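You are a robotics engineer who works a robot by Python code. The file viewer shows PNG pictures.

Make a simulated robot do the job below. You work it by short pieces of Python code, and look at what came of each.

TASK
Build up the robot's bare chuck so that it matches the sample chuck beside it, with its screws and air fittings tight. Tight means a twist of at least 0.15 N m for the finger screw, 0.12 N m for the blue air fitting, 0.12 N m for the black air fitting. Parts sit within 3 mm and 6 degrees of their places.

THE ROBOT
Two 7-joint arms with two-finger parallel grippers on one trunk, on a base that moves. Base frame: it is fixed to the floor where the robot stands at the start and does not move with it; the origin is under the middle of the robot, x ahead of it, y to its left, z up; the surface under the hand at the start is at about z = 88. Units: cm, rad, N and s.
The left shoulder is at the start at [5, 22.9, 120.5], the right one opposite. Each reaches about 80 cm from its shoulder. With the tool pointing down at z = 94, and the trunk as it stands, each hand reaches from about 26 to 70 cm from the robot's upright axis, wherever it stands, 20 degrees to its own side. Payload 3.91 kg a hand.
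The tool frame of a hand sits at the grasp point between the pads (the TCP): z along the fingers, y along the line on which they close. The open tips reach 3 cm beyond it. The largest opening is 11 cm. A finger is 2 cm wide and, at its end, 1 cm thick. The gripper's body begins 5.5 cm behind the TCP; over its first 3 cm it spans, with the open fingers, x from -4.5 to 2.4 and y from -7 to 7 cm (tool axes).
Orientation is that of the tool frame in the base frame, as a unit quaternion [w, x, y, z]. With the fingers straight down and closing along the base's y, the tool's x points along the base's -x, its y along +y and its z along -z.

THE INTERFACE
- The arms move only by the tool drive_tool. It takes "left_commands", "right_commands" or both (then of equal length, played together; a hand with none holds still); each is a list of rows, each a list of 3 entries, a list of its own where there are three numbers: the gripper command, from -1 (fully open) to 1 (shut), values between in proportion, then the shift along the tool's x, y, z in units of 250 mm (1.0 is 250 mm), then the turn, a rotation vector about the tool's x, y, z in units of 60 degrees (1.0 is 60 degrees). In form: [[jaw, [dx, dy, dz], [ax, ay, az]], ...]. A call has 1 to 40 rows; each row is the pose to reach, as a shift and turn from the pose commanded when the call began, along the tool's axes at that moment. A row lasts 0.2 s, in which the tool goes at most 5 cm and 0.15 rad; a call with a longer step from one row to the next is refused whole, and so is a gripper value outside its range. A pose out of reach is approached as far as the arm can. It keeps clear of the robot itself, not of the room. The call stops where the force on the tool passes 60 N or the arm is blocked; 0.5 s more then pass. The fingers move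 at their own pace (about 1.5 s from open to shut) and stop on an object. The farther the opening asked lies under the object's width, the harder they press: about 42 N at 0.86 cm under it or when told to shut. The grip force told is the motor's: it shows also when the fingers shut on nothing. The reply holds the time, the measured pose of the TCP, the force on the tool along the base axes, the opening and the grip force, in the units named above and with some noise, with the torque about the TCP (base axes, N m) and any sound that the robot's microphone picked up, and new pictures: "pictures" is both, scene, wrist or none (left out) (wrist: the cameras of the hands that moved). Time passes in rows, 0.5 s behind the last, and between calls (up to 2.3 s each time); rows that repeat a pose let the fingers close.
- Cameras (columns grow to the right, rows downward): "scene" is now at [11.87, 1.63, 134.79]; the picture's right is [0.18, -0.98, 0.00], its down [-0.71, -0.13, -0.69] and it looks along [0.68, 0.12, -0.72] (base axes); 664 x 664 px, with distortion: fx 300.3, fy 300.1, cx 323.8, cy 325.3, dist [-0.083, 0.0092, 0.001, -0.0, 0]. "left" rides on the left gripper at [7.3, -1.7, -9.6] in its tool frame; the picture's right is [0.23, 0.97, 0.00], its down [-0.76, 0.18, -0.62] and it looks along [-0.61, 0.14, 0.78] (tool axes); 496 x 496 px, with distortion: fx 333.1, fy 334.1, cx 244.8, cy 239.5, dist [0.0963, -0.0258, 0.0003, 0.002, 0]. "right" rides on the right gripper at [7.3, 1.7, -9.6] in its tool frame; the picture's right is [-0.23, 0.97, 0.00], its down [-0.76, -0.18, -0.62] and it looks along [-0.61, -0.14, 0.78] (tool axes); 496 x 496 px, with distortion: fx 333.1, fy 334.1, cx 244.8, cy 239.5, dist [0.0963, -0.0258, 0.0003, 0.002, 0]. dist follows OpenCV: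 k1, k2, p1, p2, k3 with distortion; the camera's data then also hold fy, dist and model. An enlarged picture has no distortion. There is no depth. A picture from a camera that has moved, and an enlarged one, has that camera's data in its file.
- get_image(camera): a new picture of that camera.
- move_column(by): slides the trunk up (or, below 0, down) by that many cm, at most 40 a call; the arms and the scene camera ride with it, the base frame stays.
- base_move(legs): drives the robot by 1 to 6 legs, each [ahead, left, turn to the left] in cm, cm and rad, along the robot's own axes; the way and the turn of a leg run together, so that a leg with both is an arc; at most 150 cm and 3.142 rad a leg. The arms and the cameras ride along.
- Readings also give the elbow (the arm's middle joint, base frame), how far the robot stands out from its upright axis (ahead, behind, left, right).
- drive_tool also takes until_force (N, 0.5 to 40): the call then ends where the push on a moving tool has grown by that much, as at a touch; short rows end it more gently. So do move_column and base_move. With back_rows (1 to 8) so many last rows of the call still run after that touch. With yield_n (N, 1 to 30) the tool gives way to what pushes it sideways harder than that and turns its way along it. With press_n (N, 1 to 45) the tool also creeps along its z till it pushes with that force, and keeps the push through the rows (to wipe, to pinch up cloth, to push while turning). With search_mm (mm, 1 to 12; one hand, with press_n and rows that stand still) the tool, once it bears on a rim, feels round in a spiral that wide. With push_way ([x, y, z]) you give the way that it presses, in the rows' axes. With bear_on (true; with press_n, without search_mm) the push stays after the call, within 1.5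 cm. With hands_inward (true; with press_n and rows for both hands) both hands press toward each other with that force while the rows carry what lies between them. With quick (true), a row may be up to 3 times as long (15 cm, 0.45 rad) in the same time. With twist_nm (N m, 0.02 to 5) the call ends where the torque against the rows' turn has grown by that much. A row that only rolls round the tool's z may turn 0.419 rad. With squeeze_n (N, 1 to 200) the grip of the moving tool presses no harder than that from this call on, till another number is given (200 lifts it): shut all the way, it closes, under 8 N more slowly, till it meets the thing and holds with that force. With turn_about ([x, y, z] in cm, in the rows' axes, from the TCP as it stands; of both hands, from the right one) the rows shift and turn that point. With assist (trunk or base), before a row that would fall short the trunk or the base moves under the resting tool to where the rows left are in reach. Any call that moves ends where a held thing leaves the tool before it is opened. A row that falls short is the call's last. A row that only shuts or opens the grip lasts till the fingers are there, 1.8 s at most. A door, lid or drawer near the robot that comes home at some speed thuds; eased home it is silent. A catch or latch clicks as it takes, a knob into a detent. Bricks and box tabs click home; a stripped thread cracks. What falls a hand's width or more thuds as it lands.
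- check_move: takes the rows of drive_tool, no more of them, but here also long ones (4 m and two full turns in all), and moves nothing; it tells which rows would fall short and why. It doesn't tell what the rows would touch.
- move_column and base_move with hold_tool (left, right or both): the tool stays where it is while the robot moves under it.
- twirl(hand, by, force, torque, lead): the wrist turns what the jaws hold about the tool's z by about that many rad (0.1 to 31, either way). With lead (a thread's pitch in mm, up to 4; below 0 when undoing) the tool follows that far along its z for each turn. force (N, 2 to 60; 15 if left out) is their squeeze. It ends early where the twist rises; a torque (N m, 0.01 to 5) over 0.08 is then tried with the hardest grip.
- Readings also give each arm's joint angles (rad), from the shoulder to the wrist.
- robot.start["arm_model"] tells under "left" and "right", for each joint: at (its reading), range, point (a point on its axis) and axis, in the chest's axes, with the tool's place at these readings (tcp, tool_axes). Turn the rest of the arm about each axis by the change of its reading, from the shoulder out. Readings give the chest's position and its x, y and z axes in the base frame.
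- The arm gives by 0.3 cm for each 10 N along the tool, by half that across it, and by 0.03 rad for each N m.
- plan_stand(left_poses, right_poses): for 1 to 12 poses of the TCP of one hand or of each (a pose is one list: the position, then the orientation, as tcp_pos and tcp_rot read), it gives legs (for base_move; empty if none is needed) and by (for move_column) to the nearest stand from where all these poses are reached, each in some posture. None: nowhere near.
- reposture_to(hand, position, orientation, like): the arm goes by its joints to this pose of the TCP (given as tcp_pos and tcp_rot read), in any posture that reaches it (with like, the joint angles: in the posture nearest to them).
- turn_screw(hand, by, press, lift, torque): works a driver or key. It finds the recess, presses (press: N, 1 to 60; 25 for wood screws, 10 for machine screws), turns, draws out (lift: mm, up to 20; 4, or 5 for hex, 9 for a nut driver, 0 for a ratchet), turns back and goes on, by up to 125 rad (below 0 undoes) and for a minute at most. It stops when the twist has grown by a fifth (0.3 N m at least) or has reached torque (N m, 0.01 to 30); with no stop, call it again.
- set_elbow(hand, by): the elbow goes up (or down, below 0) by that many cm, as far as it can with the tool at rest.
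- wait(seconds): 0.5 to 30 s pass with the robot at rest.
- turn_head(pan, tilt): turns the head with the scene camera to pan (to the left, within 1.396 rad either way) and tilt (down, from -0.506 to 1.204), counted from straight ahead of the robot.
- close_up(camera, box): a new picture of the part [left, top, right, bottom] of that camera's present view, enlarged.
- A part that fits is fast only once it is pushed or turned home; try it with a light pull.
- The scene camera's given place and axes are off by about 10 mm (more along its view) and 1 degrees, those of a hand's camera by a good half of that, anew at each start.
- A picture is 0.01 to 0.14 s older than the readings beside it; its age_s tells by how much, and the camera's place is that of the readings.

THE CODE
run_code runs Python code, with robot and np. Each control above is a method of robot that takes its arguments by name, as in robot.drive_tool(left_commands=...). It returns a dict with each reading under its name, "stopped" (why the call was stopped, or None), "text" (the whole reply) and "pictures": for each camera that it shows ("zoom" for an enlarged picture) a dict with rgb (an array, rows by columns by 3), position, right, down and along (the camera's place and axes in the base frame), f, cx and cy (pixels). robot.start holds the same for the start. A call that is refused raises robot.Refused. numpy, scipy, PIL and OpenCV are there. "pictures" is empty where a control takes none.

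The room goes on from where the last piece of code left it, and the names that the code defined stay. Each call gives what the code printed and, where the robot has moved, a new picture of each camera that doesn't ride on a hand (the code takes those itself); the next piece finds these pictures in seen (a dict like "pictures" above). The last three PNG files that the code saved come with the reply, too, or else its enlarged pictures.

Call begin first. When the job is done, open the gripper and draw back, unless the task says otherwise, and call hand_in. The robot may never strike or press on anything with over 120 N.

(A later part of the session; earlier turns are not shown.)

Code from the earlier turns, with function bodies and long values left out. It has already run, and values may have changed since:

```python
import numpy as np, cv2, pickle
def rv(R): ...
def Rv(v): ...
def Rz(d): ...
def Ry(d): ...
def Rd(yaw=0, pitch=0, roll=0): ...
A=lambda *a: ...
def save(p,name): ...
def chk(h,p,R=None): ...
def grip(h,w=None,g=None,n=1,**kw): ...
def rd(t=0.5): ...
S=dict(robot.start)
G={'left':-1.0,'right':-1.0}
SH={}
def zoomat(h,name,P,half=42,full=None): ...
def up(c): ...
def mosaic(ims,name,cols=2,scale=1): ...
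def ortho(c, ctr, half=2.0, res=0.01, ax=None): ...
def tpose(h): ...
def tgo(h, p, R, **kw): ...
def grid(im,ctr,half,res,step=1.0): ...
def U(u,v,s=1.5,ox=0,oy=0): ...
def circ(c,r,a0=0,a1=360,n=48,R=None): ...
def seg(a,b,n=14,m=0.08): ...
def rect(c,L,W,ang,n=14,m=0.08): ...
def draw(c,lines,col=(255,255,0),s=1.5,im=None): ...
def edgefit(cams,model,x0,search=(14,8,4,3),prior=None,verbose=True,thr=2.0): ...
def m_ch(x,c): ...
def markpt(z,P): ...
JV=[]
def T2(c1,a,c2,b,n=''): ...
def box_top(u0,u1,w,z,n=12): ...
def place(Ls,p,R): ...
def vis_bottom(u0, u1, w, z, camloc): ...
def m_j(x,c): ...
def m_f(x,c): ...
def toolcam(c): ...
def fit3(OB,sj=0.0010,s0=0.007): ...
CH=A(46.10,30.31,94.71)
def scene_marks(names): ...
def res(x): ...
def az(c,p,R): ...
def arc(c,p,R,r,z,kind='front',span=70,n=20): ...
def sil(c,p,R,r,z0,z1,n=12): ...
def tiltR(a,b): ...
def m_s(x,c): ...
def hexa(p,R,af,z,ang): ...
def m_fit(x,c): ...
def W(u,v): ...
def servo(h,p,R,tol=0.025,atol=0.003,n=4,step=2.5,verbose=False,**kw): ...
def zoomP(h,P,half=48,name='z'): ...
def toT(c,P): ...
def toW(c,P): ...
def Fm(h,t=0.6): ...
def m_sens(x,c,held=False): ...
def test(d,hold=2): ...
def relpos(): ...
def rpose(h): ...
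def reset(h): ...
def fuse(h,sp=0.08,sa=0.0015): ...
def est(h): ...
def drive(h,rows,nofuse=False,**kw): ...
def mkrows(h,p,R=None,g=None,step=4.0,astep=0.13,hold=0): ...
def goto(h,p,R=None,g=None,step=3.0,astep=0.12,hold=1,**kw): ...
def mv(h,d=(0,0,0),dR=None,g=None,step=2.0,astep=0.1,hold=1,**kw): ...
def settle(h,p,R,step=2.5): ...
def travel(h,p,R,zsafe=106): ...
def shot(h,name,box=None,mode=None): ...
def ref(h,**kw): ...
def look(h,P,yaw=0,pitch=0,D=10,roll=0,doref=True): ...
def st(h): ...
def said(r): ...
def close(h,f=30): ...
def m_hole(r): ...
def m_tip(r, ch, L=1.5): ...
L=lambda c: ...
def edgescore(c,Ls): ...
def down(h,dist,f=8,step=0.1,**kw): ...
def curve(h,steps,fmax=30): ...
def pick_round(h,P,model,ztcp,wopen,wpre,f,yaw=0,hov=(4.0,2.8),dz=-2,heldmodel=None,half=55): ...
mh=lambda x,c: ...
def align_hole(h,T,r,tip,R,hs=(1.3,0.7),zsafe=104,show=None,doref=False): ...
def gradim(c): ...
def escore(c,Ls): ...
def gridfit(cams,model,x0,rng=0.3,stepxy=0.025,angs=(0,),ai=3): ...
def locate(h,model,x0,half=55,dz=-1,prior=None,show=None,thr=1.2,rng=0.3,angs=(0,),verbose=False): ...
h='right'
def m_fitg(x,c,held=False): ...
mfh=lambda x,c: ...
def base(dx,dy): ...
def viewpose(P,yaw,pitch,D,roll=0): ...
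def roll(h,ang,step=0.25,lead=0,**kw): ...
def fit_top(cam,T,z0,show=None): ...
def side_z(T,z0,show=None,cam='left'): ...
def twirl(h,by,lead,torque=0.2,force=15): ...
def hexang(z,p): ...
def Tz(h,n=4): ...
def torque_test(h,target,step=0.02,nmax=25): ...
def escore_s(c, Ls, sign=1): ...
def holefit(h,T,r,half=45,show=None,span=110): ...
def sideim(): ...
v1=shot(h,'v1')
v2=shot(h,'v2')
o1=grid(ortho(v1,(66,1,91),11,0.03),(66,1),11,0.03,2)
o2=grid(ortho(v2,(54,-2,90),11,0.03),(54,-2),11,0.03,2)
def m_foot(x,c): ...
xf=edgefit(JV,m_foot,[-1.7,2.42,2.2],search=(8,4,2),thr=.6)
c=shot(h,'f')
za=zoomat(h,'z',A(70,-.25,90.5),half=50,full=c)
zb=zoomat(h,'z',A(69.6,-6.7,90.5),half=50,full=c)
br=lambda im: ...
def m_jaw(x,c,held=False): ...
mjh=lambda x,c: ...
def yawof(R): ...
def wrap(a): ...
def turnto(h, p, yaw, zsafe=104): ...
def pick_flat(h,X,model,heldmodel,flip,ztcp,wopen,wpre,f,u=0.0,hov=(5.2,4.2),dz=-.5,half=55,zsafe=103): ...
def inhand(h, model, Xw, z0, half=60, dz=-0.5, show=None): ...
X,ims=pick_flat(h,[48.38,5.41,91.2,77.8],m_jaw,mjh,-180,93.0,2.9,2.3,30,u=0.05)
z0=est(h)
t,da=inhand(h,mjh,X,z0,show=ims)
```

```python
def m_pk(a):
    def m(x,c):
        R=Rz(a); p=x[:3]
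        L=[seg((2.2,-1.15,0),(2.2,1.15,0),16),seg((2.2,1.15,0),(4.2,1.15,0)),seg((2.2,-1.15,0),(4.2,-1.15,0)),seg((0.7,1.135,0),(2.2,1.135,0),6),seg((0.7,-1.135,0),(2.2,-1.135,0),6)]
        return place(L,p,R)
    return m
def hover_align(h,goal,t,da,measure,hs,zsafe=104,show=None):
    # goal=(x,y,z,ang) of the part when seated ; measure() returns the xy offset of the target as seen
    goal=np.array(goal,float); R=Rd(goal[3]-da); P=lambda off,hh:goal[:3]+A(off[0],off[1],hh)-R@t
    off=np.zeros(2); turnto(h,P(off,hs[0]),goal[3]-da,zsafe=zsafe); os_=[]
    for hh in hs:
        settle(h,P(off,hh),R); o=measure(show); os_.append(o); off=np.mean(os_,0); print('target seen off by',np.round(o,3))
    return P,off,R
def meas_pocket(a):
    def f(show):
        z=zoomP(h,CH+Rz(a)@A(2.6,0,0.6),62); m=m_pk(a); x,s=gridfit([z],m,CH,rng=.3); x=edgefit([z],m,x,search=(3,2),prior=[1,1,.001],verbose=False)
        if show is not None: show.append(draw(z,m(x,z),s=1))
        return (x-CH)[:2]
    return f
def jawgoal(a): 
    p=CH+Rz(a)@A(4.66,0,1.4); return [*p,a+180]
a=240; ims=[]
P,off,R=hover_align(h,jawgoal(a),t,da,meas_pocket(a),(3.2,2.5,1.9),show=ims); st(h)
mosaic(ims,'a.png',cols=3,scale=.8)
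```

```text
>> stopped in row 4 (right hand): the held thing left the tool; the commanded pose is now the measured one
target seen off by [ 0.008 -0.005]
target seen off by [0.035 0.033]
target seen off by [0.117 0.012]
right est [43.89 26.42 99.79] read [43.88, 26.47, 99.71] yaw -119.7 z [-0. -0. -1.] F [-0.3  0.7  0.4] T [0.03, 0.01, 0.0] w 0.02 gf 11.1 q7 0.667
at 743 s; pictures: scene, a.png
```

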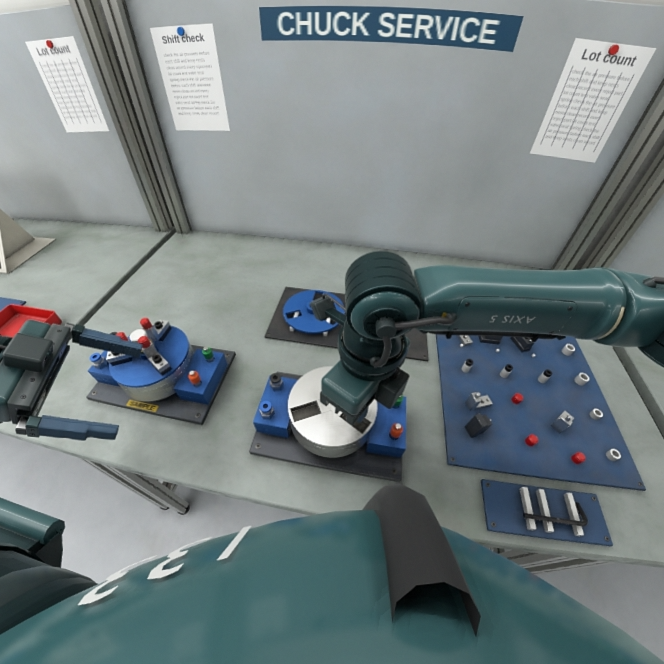

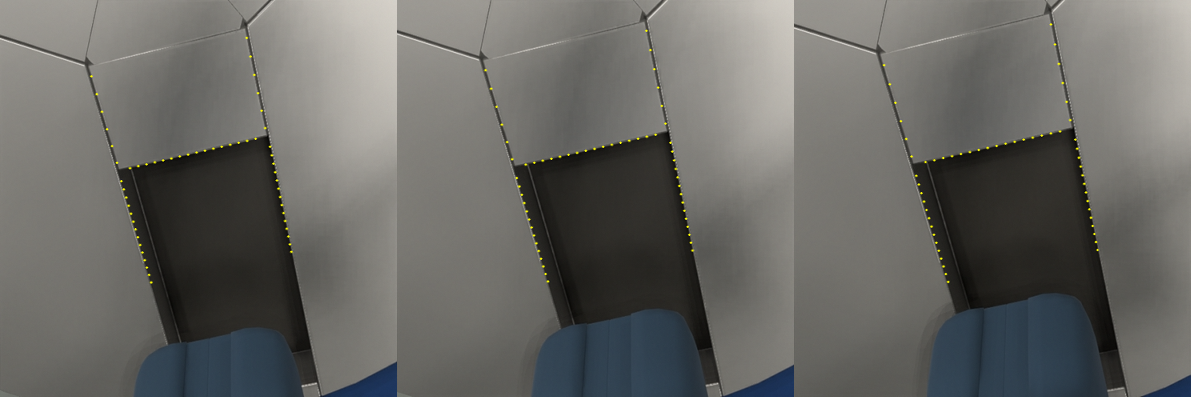

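```python
_drive0=drive
def drive(h,rows,**kw):
    r=_drive0(h,rows,**kw)
    if r['stopped'] and 'left the tool' in r['stopped']: raise Exception('LOST PART')
    return r
mv(h,(0,0,5)); grip(h,11); turnto(h,A(46,8,106),-30,zsafe=106)
look(h,A(48.5,5.4,90),-30,5,D=12); c=shot(h,'f'); z=zoomat(h,'z1',A(48.5,5.4,90),half=70,full=c); zs=zoomat('scene','zs',A(48.5,5.4,90),half=55)
mosaic([br(up(z)),br(zs['rgb'])],'a.png')
```

```text
refine right ['c2'] shift [ 0.015 -0.007  0.012] res 0.0
at 751 s; pictures: scene, a.png
```

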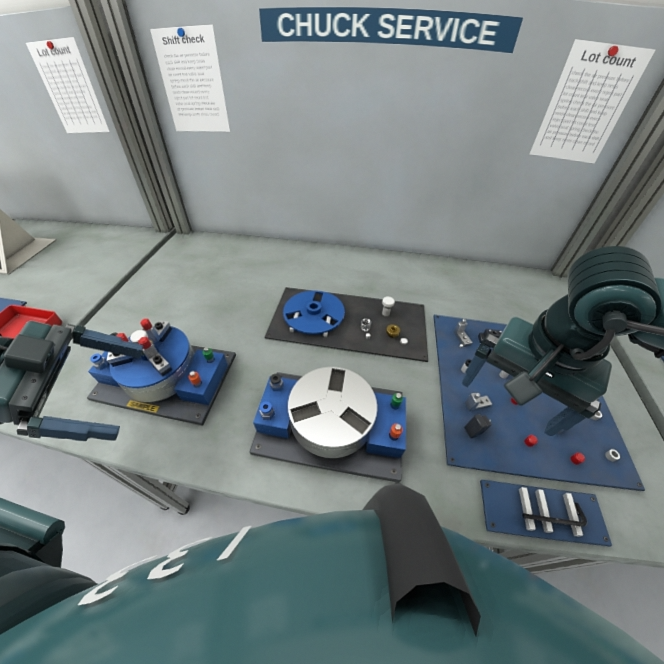

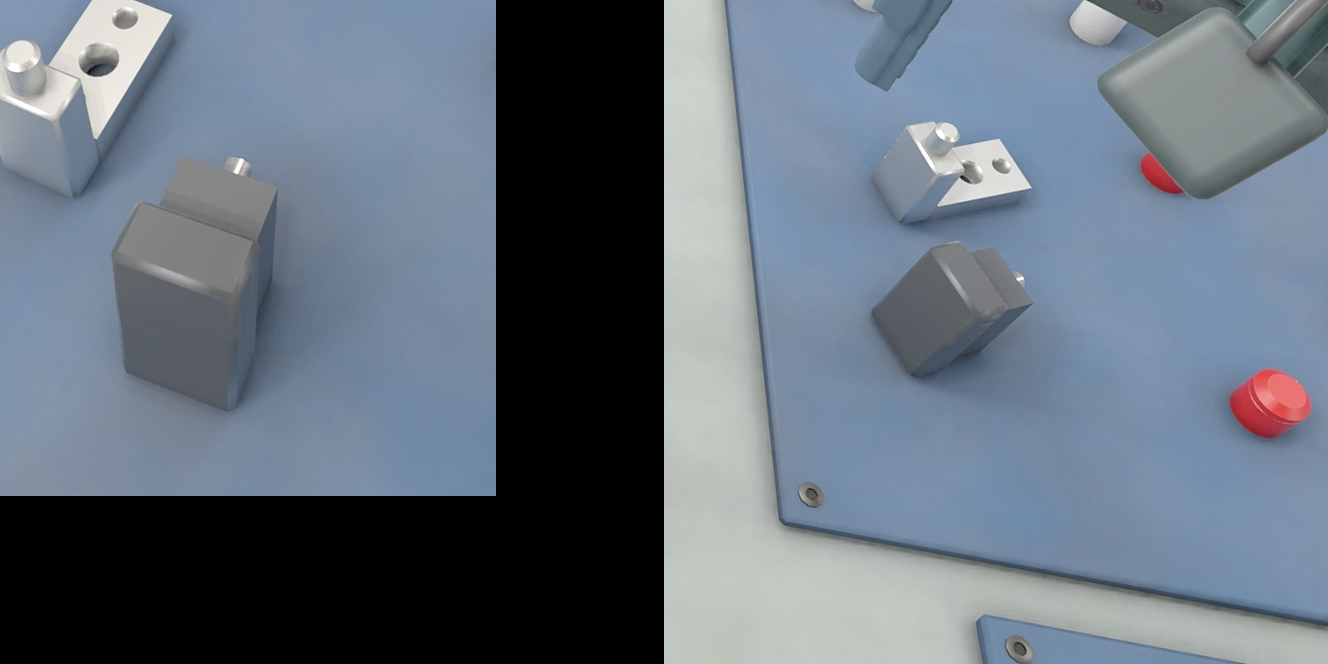

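```python
z1,zs=SH['z1'],SH['zs']
W1=lambda u,v:(495-u,495-v)
pa=T2(z1,W1(181,157),zs,(993-664,248),'top corner a'); pb=T2(z1,W1(278,187),zs,(1032-664,304),'top corner b')
d=pa-pb; an=np.degrees(np.arctan2(d[1],d[0]))-90; print('pins point to',an)
def Rstand(az_,lean):   # columns: u,v,n of the jaw in the world
    u=A(0,0,1); n=A(1,0,0); v=np.cross(n,u); return Rz(az_)@Ry(lean)@np.array([u,v,n]).T
def m_st(x,c):
    R=Rstand(x[3],x[4])
    L=[seg((1.66,-.9,0),(1.66,.9,0)),seg((1.66,.9,0),(1.66,.9,-.9),6),seg((1.66,-.9,0),(1.66,-.9,-.9),6),seg((2.4,-1,-1.5),(2.4,1,-1.5)),seg((-1.6,-1,-2.6),(-1.6,1,-2.6))]
    if c is z1: L+=[seg((-1.5,-1.1,-2.5),(2.2,-1.1,-2.5)) if False else seg((-1.5,1.05,-2.55),(2.2,1.05,-2.55))][:0]
    return place(L,x[:3],R)
R0=Rstand(an,5); p0=(pa+pb)/2-R0@A(1.66,0,0); print(p0)
xs_=edgefit([z1,zs],m_st,[*p0,an,5],search=(8,4,2),thr=.6)
def wire(x):
    R=Rstand(x[3],x[4]); return place(box_top(-1.545,1.66,1.8,0)+box_top(-1.68,2.4,2.2,-1.5)+box_top(-1.68,2.4,2.2,-2.5),x[:3],R)
mosaic([br(draw(z1,wire(xs_),s=1.34))[::-1,::-1],br(draw(zs,wire(xs_),s=1))],'a.png',scale=.8)
```

```text
top corner a [49.828  5.648 92.027] [[-2.4, -0.5], [-1.1, -1.3]]
top corner b [48.395  4.704 91.693] [[-1.2, 0.1], [-0.7, -0.5]]
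pins point to -56.614064312080124
[49.03153456  5.29684774 90.2064833 ]
fit [ 49.048   5.314  90.302 -63.483   4.568] n 108 med 0.39 inl 0.9
at 751 s; pictures: a.png
```

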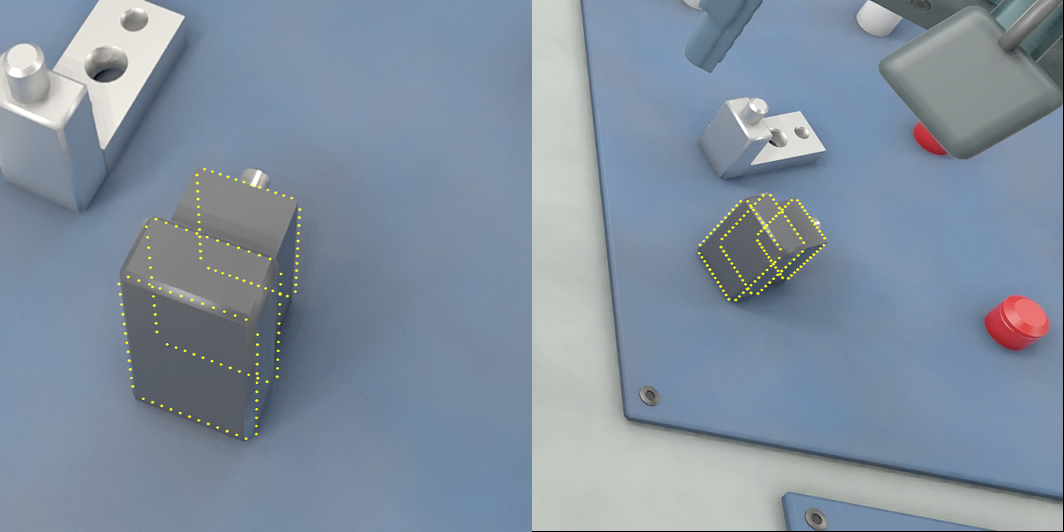

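```python
c30,s30=np.cos(np.radians(30)),np.sin(np.radians(30))
zt=-A(c30,0,s30); xt=-A(-s30,0,c30); RJT=np.array([xt,np.cross(zt,xt),zt]).T   # tool in jaw frame
pJT=A(-0.2,0,-1.42)-2.95*zt
pj=A(49.05,5.31,90.22); Rj=Rstand(xs_[3],xs_[4])
Rg=Rj@RJT; pg=pj+Rj@pJT; print(pg.round(2),Rg.round(2),yawof(Rg))
pj2=CH+Rz(-60)@A(1.2,0,2.6); Rj2=Rz(-60); Rs=Rj2@RJT; ps=pj2+Rj2@pJT; print(ps.round(2),Rs.round(2))
grip(h,3.4)
print(chk(h,pg-Rg[:,2]*7,Rg)); print(chk(h,pg,Rg)); print(chk(h,ps,Rs))
goto(h,pg-Rg[:,2]*7+A(0,0,2),Rg); settle(h,pg-Rg[:,2]*5,Rg)
z=zoomP(h,pj+A(0,0,.5),75); save(br(draw(z,wire([*pj,xs_[3],xs_[4]]),s=1.2)),'a.png')
```

```text
[49.16  5.09 92.56] [[-0.37  0.89 -0.25]
 [ 0.74  0.45  0.51]
 [ 0.57  0.   -0.82]] -63.483089790637536
[47.88 27.23 97.36] [[ 0.25 -0.87 -0.43]
 [-0.43 -0.5   0.75]
 [-0.87  0.   -0.5 ]]
every row is in reach
every row is in reach
right hand would fall short: row 14, 15, 16, 17, 18, 19, 20, 21 (row 14: joint 7 at its end (1 is at the shoulder); short by 1.2 cm and 0.14 rad; another posture of the arm reaches the last pose; with assist the robot looks for a place from which the rows are in reach)
at 757 s; pictures: scene, a.png
```

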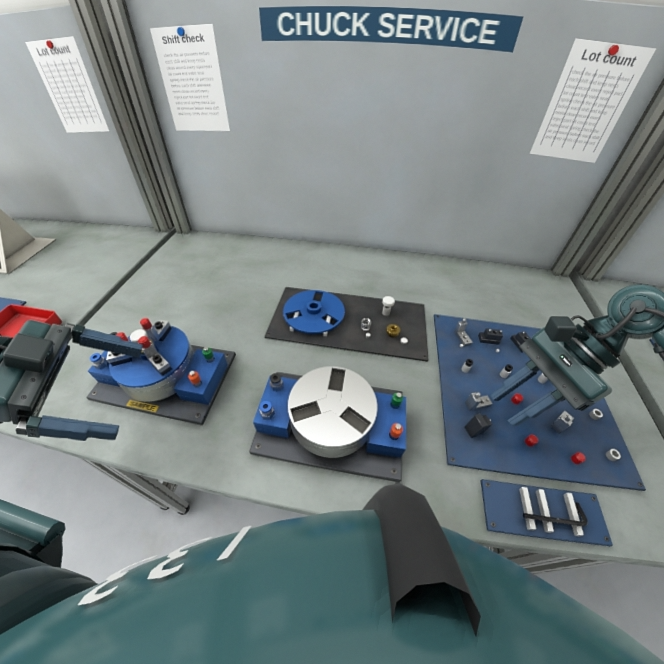

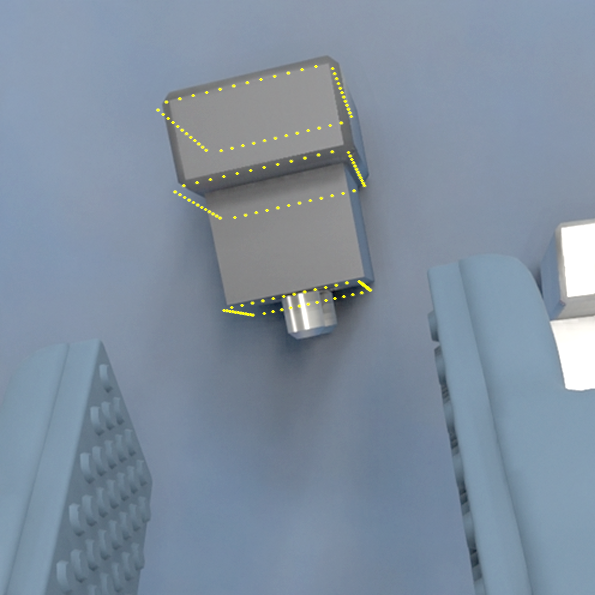

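```python
def chkseq(h,seq):
    p0,R0=est(h); rows=[[G[h],(R0.T@(np.array(p)-p0)/25).tolist(),(rv(R0.T@R)/(np.pi/3)).tolist()] for p,R in seq]
    return robot.check_move(**{h+'_commands':rows})['text']
seq=[(pg,Rg),(pg+A(0,0,10),Rg),(A(48,12,104),Rd(-100)),(A(48,20,104),Rd(-170)),(A(48,24,104),Rd(-240)),(ps+A(0,0,5),Rs),(ps,Rs),(ps-Rs[:,2]*5,Rs)]
print(chkseq(h,seq)); print(np.degrees(np.linalg.norm(rv(Rd(-240,60).T@Rs))))
```

```text
every row is in reach
2.1783398036356655e-14
at 757 s; pictures: scene
```

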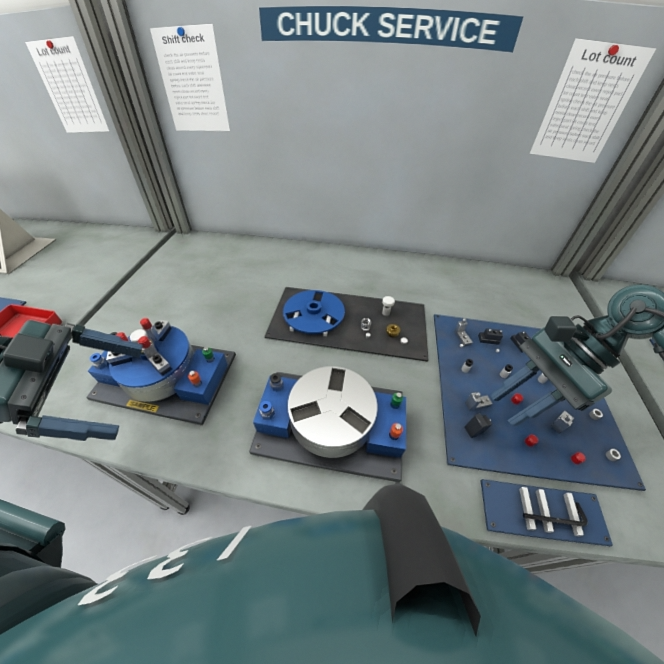

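```python
pg2=pg+Rg[:,1]*0.05
r=goto(h,pg2,Rg,step=.6,hold=2,until_force=6); assert not r['stopped']
grip(h,2.7); close(h,200); st(h); Fa=Fm(h,2)
Pj=pj+A(0,0,.5); tz=toT(shot(h,'f'),Pj)
ims=[br(zoomP(h,Pj,65)['rgb'])]
mv(h,(0,0,1),step=.25); Fb=Fm(h,3); print('weight',Fb-Fa)
ims.append(br(zoomP(h,toW(shot(h,'f'),tz),65)['rgb'])); rd(4); ims.append(br(zoomP(h,toW(shot(h,'f'),tz),65)['rgb'])); st(h)
mosaic(ims,'a.png',cols=3,scale=.8)
```

```text
right est [49.18  5.1  92.58] read [49.13, 4.93, 92.6] yaw -63.4 z [-0.254  0.507 -0.824] F [ 0.1  0.1 -0.8] T [-0.02, 0.02, -0.01] w 2.09 gf 41.8 q7 -1.438
weight [-0.35 -0.35 -1.17]
right est [49.2   5.11 93.6 ] read [49.15, 4.99, 93.49] yaw -63.3 z [-0.254  0.507 -0.824] F [ 0.4  0.8 -2.3] T [-0.02, 0.0, 0.01] w 2.09 gf 42.2 q7 -1.422
at 772 s; pictures: scene, a.png
```

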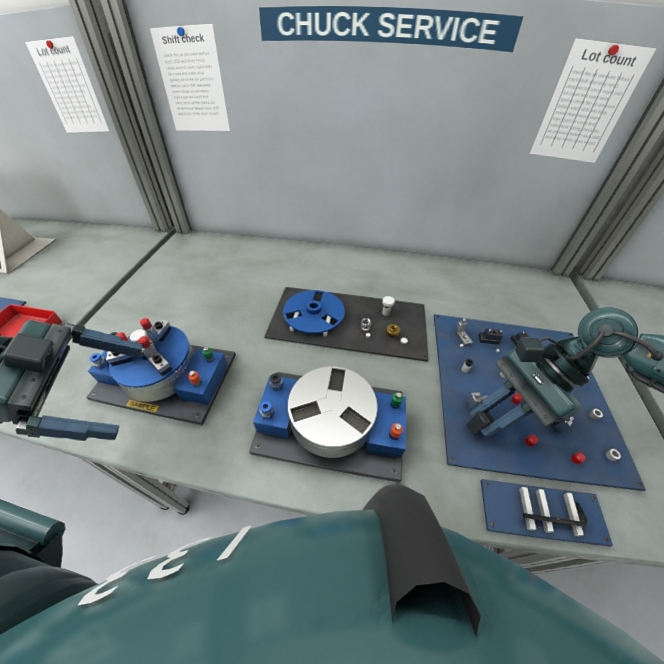

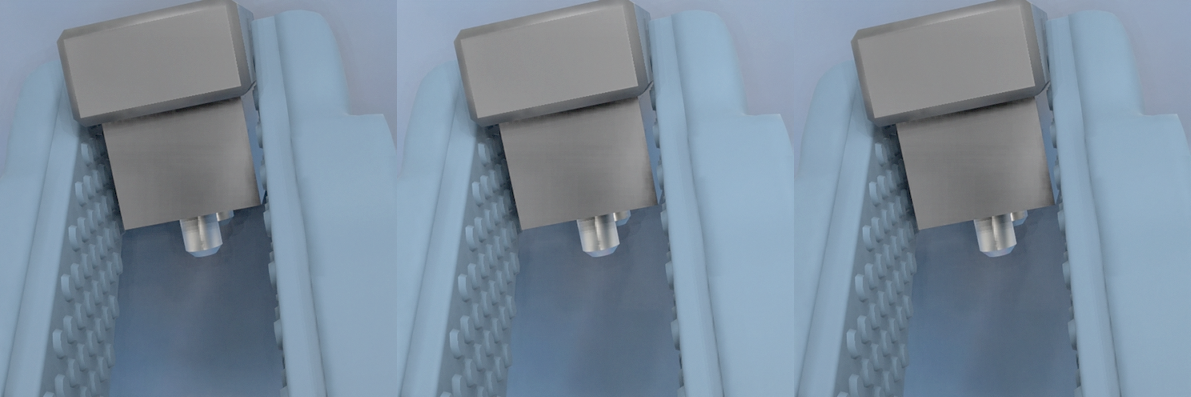

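```python
def slow(h,p,R,step=1.2,astep=0.07,hold=1):
    p0,R0=est(h); n=max(np.linalg.norm(p-p0)/step,np.linalg.norm(rv(R@R0.T))/astep); k=int(np.ceil(n/36))
    for i in range(1,k+1):
        r=goto(h,p0+(p-p0)*i/k,Rv(rv(R@R0.T)*i/k)@R0,step=step,astep=astep,hold=hold if i==k else 0)
        if r['stopped']: raise Exception('stopped')
slow(h,pg+A(0,0,6),Rg); slow(h,A(49,7,102),Rd(-100)); slow(h,A(49,10,102.5),Rd(-170)); slow(h,A(49,14,103),Rd(-240)); slow(h,A(48.5,22,103),Rd(-240,30))
slow(h,ps+A(0,0,3),Rs); slow(h,ps+A(0,0,1.5),Rs); st(h)
zl=zoomat('left','zl',pj2+A(0,0,-.5),half=50); zs=zoomat('scene','zs',pj2+A(0,0,0),half=70)
def wire2(p,R): return place(box_top(-1.545,1.66,1.8,0)+box_top(-1.68,2.4,2.2,-2.5),p,R)
mosaic([br(draw(zl,wire2(pj2+A(0,0,1.5),Rj2),s=1.34))[::-1,::-1],br(draw(zs,wire2(pj2+A(0,0,1.5),Rj2),s=1))],'a.png',scale=.9)
```

```text
right est [47.86 27.28 98.85] read [47.89, 27.24, 98.75] yaw 120.0 z [-0.434  0.751 -0.498] F [ 1.4  0.6 -1.6] T [-0.01, -0.05, -0.02] w 2.09 gf 41.7 q7 1.899
at 789 s; pictures: scene, a.png
```

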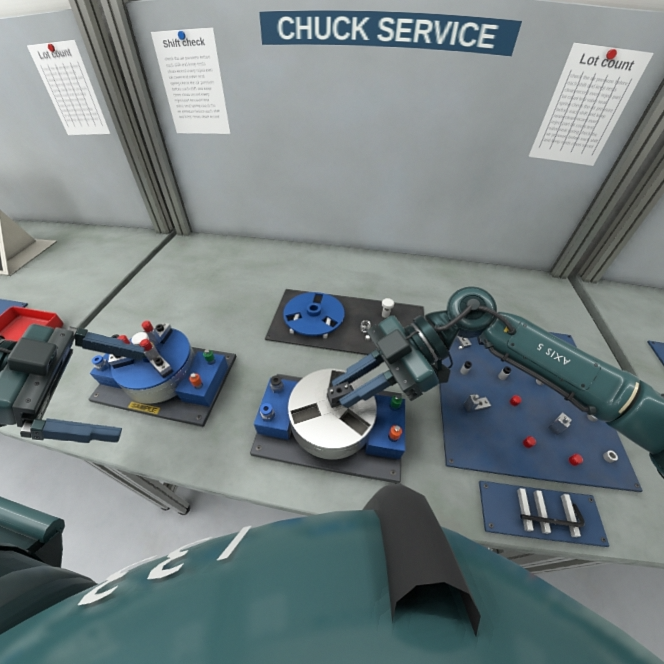

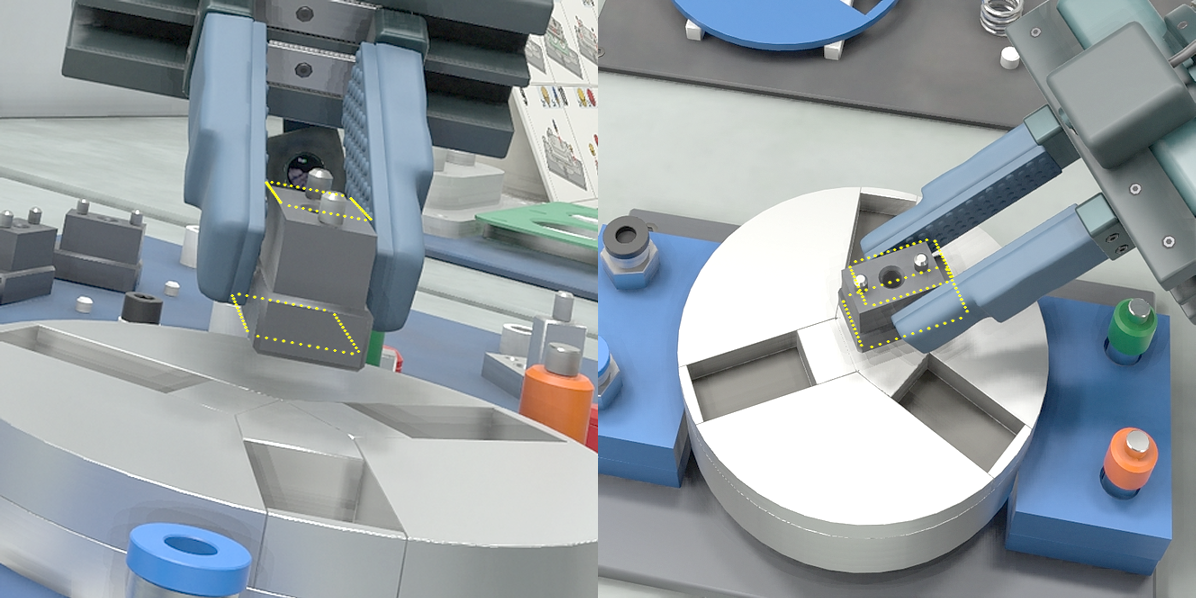

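```python
down(h,2.0,f=4); grip(h,3.6); rd(); reset(h)
mv(h,-Rs[:,2]*3+A(0,0,2),step=1.0); mv(h,(0,0,4)); goto(h,A(47,26,106),Rd(-240),astep=.1); st(h)
X=np.r_[pj2[:2],CH[2]+2.6,-60]
settle(h,X[:3]+A(0,0,6),Rd(-240)); ims=[]
x,z=locate(h,m_jaw,X,half=55,dz=-.5,prior=[1,1,.003,10],show=ims,rng=.5,angs=(0,-3,3)); print(x,z['score']); save(br(ims[0]),'a.png')
```

```text
>> stopped in row 16 (right hand): the force on the tool changed by as much as was asked; the commanded pose now lies on the row's line, as far along as the tool got
down: went 1.20 z 97.61 xy [47.9  27.24] F [ 0.2 -0.2  0.7] T [0.05, 0.02, 0.02] w 2.09
right est [ 46.99  25.97 105.95] read [47.0, 25.96, 105.92] yaw 120.0 z [ 0.002 -0.006 -1.   ] F [ 0.8 -0.8 -0.5] T [0.02, -0.01, -0.02] w 3.6 gf 0.1 q7 2.66
[ 46.79797564  29.43513181  97.31126703 -60.04714927] 0.773777054110901
at 802 s; pictures: scene, a.png
```

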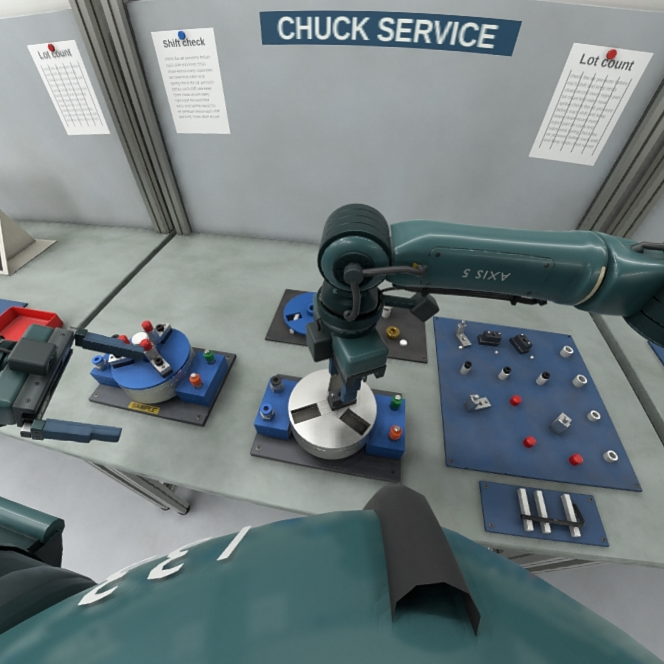

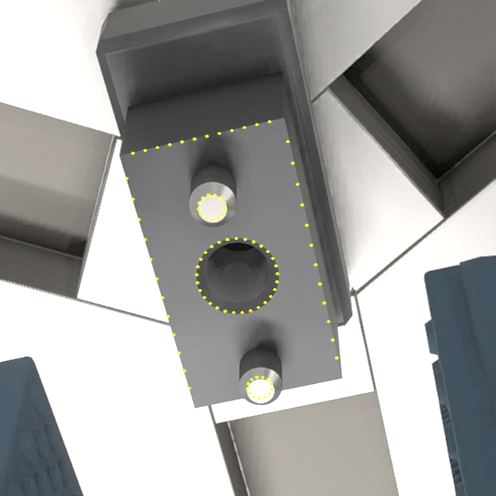

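```python
X,ims=pick_flat(h,x,m_jaw,mjh,-180,x[2]+1.75,2.9,2.3,200,u=0.15,zsafe=102)
z0=est(h); mv(h,(0,0,0.8),step=.2)
t,da=inhand(h,mjh,X,z0,show=ims); rd(4); t,da=inhand(h,mjh,X,z0,show=ims); st(h)
zl=zoomat('left','zl',x[:3]+A(0,0,0),half=42)
mosaic([br(ims[-1]),br(up(zl))],'a.png',scale=.9)
```

```text
part at [ 46.752  29.361  97.359 -60.12 ] spread [0.034 0.009 0.093 0.025] score 0.83
in tool [ 0.015 -0.017  1.685] ang 0.37
right est [46.84 29.22 99.04] read [46.99, 29.16, 99.06] yaw 119.8 z [ 0. -0. -1.] F [ 0.6  0.2 -0.4] T [0.0, 0.0, 0.04] w 1.74 gf 41.5 q7 2.693
in hand [-0.146 -0.002  1.686] ang -179.92 score 0.87
in hand [-0.145 -0.002  1.686] ang -179.92 score 0.87
right est [46.83 29.24 99.86] read [46.94, 29.19, 99.96] yaw 119.8 z [ 0. -0. -1.] F [ 0.3 -0.9 -1.2] T [0.0, -0.02, 0.0] w 1.74 gf 42.5 q7 2.693
at 813 s; pictures: scene, a.png
```

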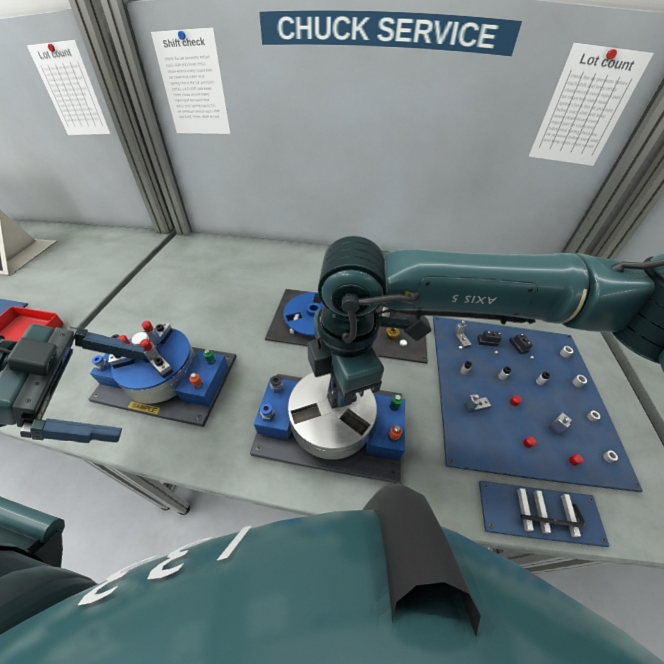

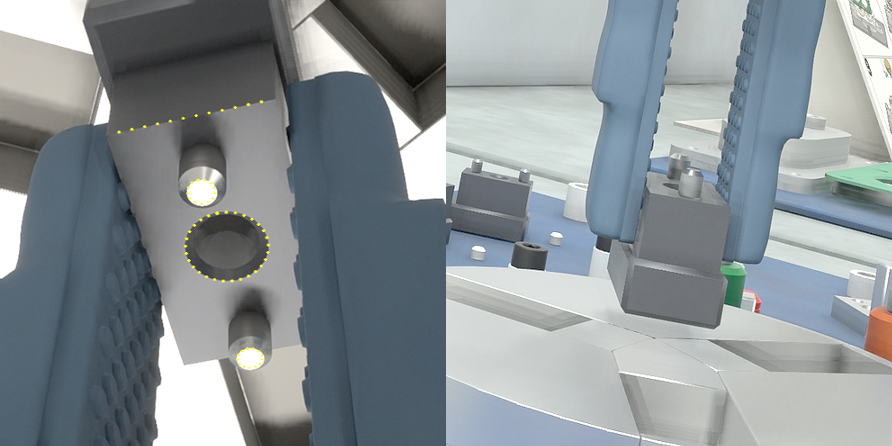

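```python
def holding(h): return G[h]>0.99
def travel(h,p,R,zsafe=106):
    p0,R0=est(h); p=np.array(p,float); sl=holding(h)
    if p0[2]<zsafe-0.3:
        r=goto(h,A(p0[0],p0[1],zsafe),None,step=1.0 if sl else 2.5,hold=0)
        if r['stopped']: raise Exception('stopped')
    q=A(p[0],p[1],max(zsafe,p[2]))
    t=chk(h,q,R)
    if 'every row' not in t: raise Exception(t)
    if sl: slow(h,q,R,step=1.5,astep=0.08)
    else:
        r=goto(h,q,R,step=3.5,astep=0.13,hold=1)
        if r['stopped']: raise Exception('stopped')
def settle(h,p,R,step=2.5):
    r=goto(h,p,R,step=1.0 if holding(h) else step,hold=2)
    if r['stopped']: raise Exception('stopped')
    pe,Re=est(h)
    if np.linalg.norm(pe-p)>0.04 or np.linalg.norm(rv(Re@R.T))>0.002: goto(h,p,R,hold=2)
def turnto(h,p,yaw,zsafe=104):
    p0,R0=est(h); q7=S[h+'_joint angles'][6]; y0=yawof(R0); sg=-1 if h=='right' else 1
    d=wrap(yaw-y0); best=min([d,d-360,d+360],key=lambda dd:abs(q7+sg*np.radians(dd)))
    if p0[2]<zsafe-.3: goto(h,A(p0[0],p0[1],zsafe),None,step=1.0 if holding(h) else 2.5,hold=0); p0=est(h)[0]
    q=A(p[0],p[1],max(zsafe,p[2])); k=int(np.ceil(abs(best)/100+1e-6))
    for i in range(1,k+1): travel(h,p0+(q-p0)*i/k,Rd(y0+best*i/k),zsafe=zsafe)
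a=120; ims=[]
P,off,R=hover_align(h,jawgoal(a),t,da,meas_pocket(a),(3.0,2.5,2.0),zsafe=100.5,show=ims); st(h)
goto(h,P(off,1.5),R); zl=zoomat('left','zl',A(*jawgoal(a)[:3]),half=42)
mosaic([ims[0],ims[-1],br(up(zl))],'a.png',cols=3,scale=.8)
```

```text
target seen off by [0.026 0.075]
target seen off by [0.058 0.122]
target seen off by [0.047 0.106]
right est [43.88 34.31 99.79] read [44.03, 34.19, 99.81] yaw 119.9 z [ 0.  0. -1.] F [-0.1  0.3 -0.8] T [-0.02, -0.01, 0.0] w 1.74 gf 41.6 q7 2.786
at 818 s; pictures: scene, a.png
```

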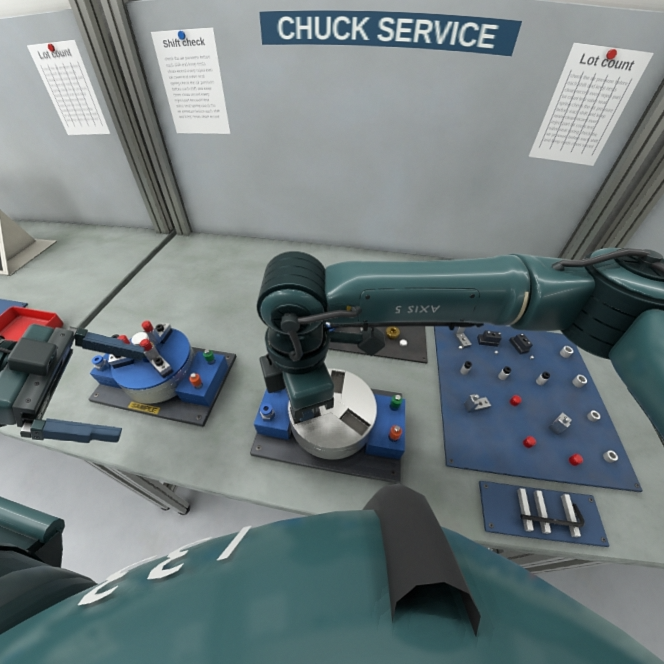

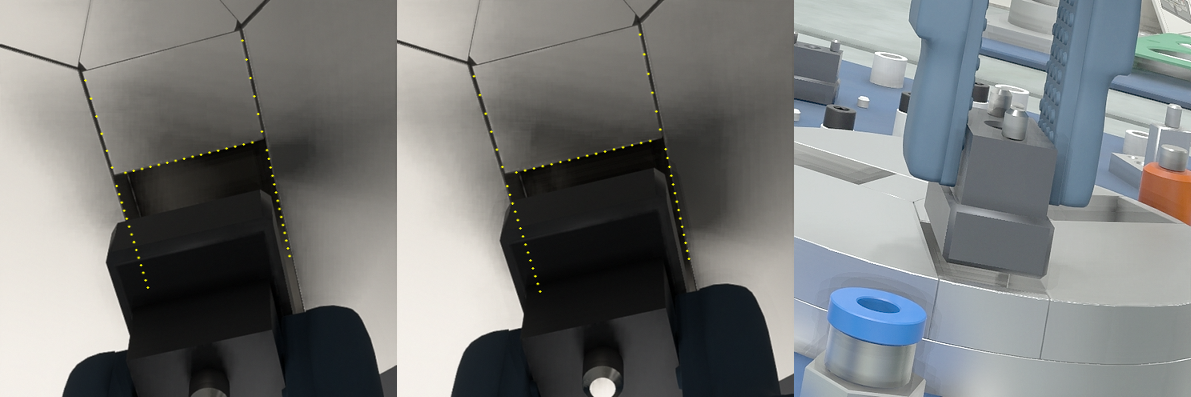

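```python
down(h,1.9,f=8); print('jaw top z',(rpose(h)[0][2]-t[2]).round(2))
z=zoomP(h,CH+Rz(a)@A(2.6,0,0.6),62); zl=zoomat('left','zl',A(*jawgoal(a)[:3]),half=42)
mosaic([z,br(up(zl))],'a.png',scale=.8)
```

```text
>> stopped in row 20 (right hand): the force on the tool changed by as much as was asked; the commanded pose now lies on the row's line, as far along as the tool got
down: went 1.48 z 97.94 xy [43.91 34.24] F [ 0.2 -0.4  0.1] T [0.01, 0.03, -0.02] w 1.74
jaw top z 96.26
at 823 s; pictures: scene, a.png
```

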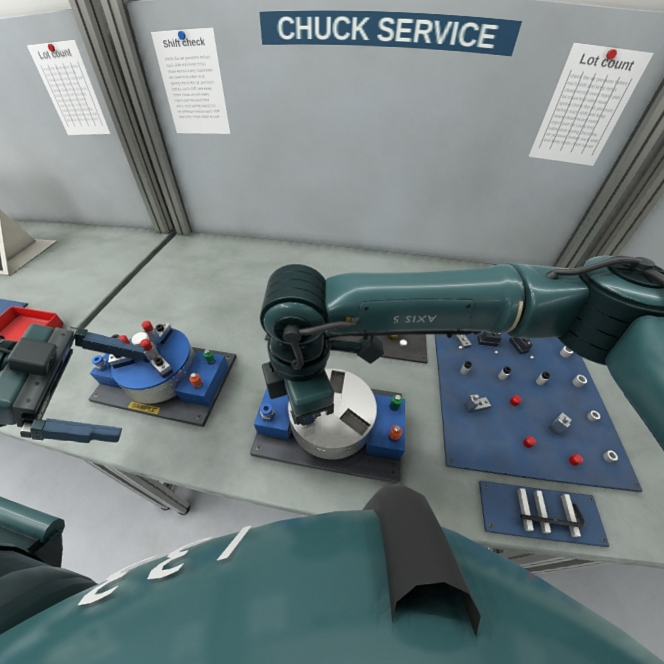

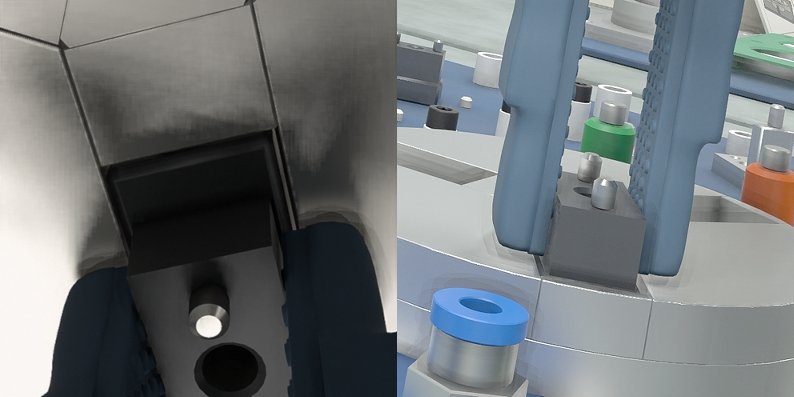

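```python
down(h,.6,f=12); grip(h,2.8); rd(); reset(h); mv(h,(0,0,4),step=1.5)
X,ims=pick_flat(h,[70.0,-0.25,91.2,92],m_jaw,mjh,-180,92.95,2.9,2.3,200,u=0.15)
z0=est(h); mv(h,(0,0,1.0),step=.25); rd(1)
t,da=inhand(h,mjh,X,z0,show=ims)
mosaic([br(i) for i in ims[1:]],'a.png',cols=3,scale=.6)
```

```text
>> stopped in row 6 (right hand): the force on the tool changed by as much as was asked; the commanded pose now lies on the row's line, as far along as the tool got
down: went 0.00 z 97.94 xy [43.9  34.26] F [ 0.4 -0.4  0.2] T [0.0, 0.04, -0.02] w 1.74
part at [69.947 -0.113 91.201 91.474] spread [0.103 0.025 0.    0.257] score 0.72
in tool [-0.11   0.096  1.772] ang 0.20
right est [69.96  0.05 92.97] read [69.91, -0.01, 93.01] yaw -88.5 z [ 0.  0. -1.] F [ 0.2 -0.2  0.6] T [0.0, 0.0, 0.02] w 1.79 gf 41.9 q7 -1.107
in hand [-0.26  -0.007  1.772] ang 179.62 score 0.72
at 842 s; pictures: scene, a.png
```

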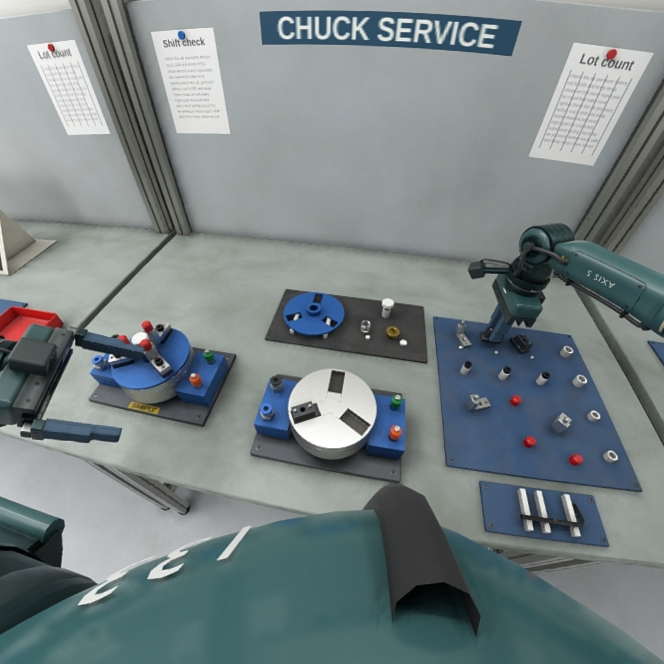

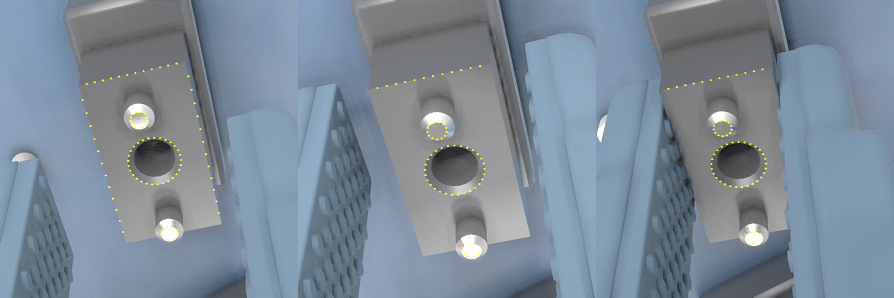

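```python
def put_jaw(a,t,da):
    ims=[]
    P,off,R=hover_align(h,jawgoal(a),t,da,meas_pocket(a),(3.0,2.5,2.0),zsafe=102.5,show=ims)
    p,Re=est(h); x,z=locate(h,mjh,np.r_[p+Re@t,yawof(Re)+da],half=60,dz=-.5,prior=[1,1,.003,10],rng=.2); t2=toT(z,x[:3]); print('in hand now',t2.round(3))
    if np.linalg.norm(t2-t)>0.12: mosaic([br(draw(z,mjh(x,z),s=1))],'a.png',cols=1); raise Exception('moved in hand')
    goto(h,P(off,1.5),R); down(h,1.9,f=8); zt=rpose(h)[0][2]-t[2]; print('jaw top z %.2f'%zt)
    z=zoomP(h,CH+Rz(a)@A(2.6,0,0.6),62); zl=zoomat('left','zl',A(*jawgoal(a)[:3]),half=42)
    mosaic([ims[-1],br(z['rgb']),br(up(zl))],'a.png',cols=3,scale=.7)
    return zt
zt=put_jaw(240,t,da)
```

```text
target seen off by [-0.002  0.099]
target seen off by [-0.047  0.077]
target seen off by [0.106 0.106]
in hand now [-0.261 -0.004  1.771]
  >> stopped in row 20 (right hand): the force on the tool changed by as much as was asked; the commanded pose now lies on the row's line, as far along as the tool got
down: went 1.40 z 97.97 xy [44.   26.68] F [0.  0.1 0.5] T [-0.03, 0.01, 0.03] w 1.79
jaw top z 96.20
at 859 s; pictures: scene, a.png
```

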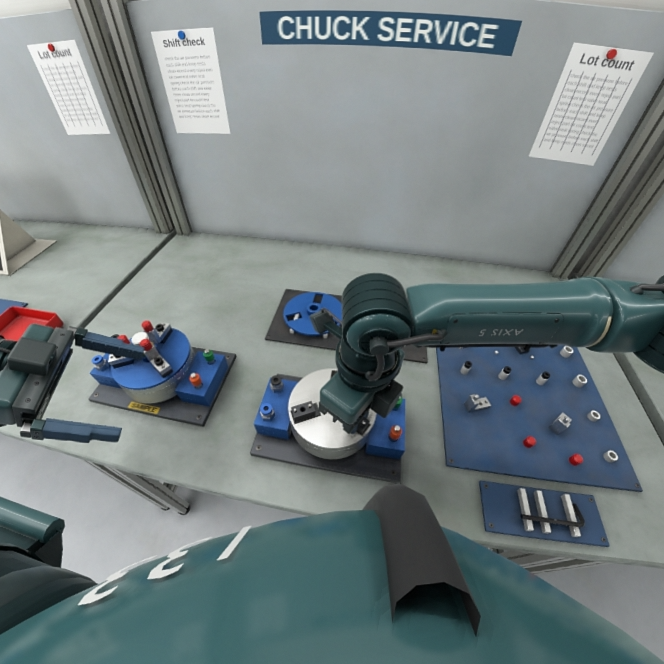

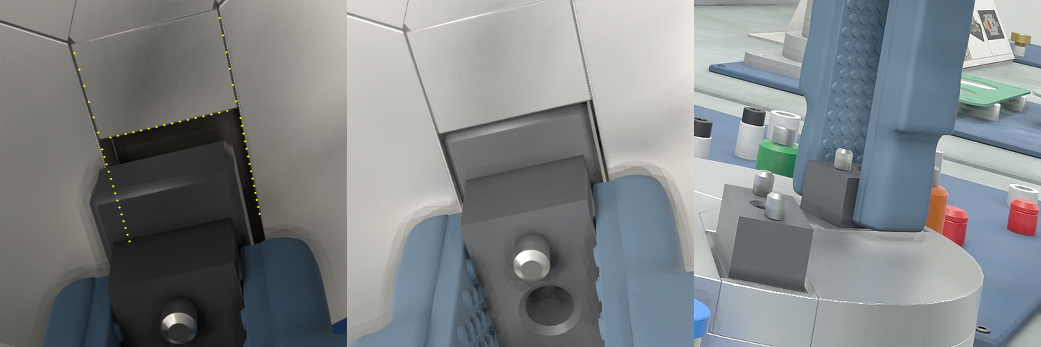

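```python
grip(h,2.8); rd(); reset(h); mv(h,(0,0,4),step=1.5)
X,ims=pick_flat(h,[69.6,-6.65,91.2,22.5],m_jaw,mjh,-180,92.95,2.9,2.3,200,u=0.15)
z0=est(h); mv(h,(0,0,1.0),step=.25); rd(1)
t,da=inhand(h,mjh,X,z0,show=ims)
mosaic([br(i) for i in ims[1:]],'b.png',cols=3,scale=.5)
zt=put_jaw(0,t,da)
```

```text
part at [69.627 -6.631 91.283 22.218] spread [0.002 0.124 0.164 0.139] score 0.60
in tool [-0.009 -0.034  1.618] ang 0.21
right est [69.78 -6.58 92.9 ] read [69.84, -6.76, 92.71] yaw -157.8 z [-0.     0.001 -1.   ] F [0.6 0.  0.9] T [-0.01, -0.07, 0.0] w 1.75 gf 41.9 q7 -0.051
in hand [-0.157 -0.014  1.617] ang 179.89 score 0.64
target seen off by [0.067 0.086]
target seen off by [0.082 0.094]
target seen off by [0.052 0.051]
in hand now [-0.155 -0.013  1.616]
  >> stopped in row 20 (right hand): the force on the tool changed by as much as was asked; the commanded pose now lies on the row's line, as far along as the tool got
down: went 1.60 z 97.75 xy [50.77 30.42] F [-0.4 -0.4  0.1] T [0.0, -0.02, 0.01] w 1.75
jaw top z 96.13
at 894 s; pictures: scene, b.png, a.png
```

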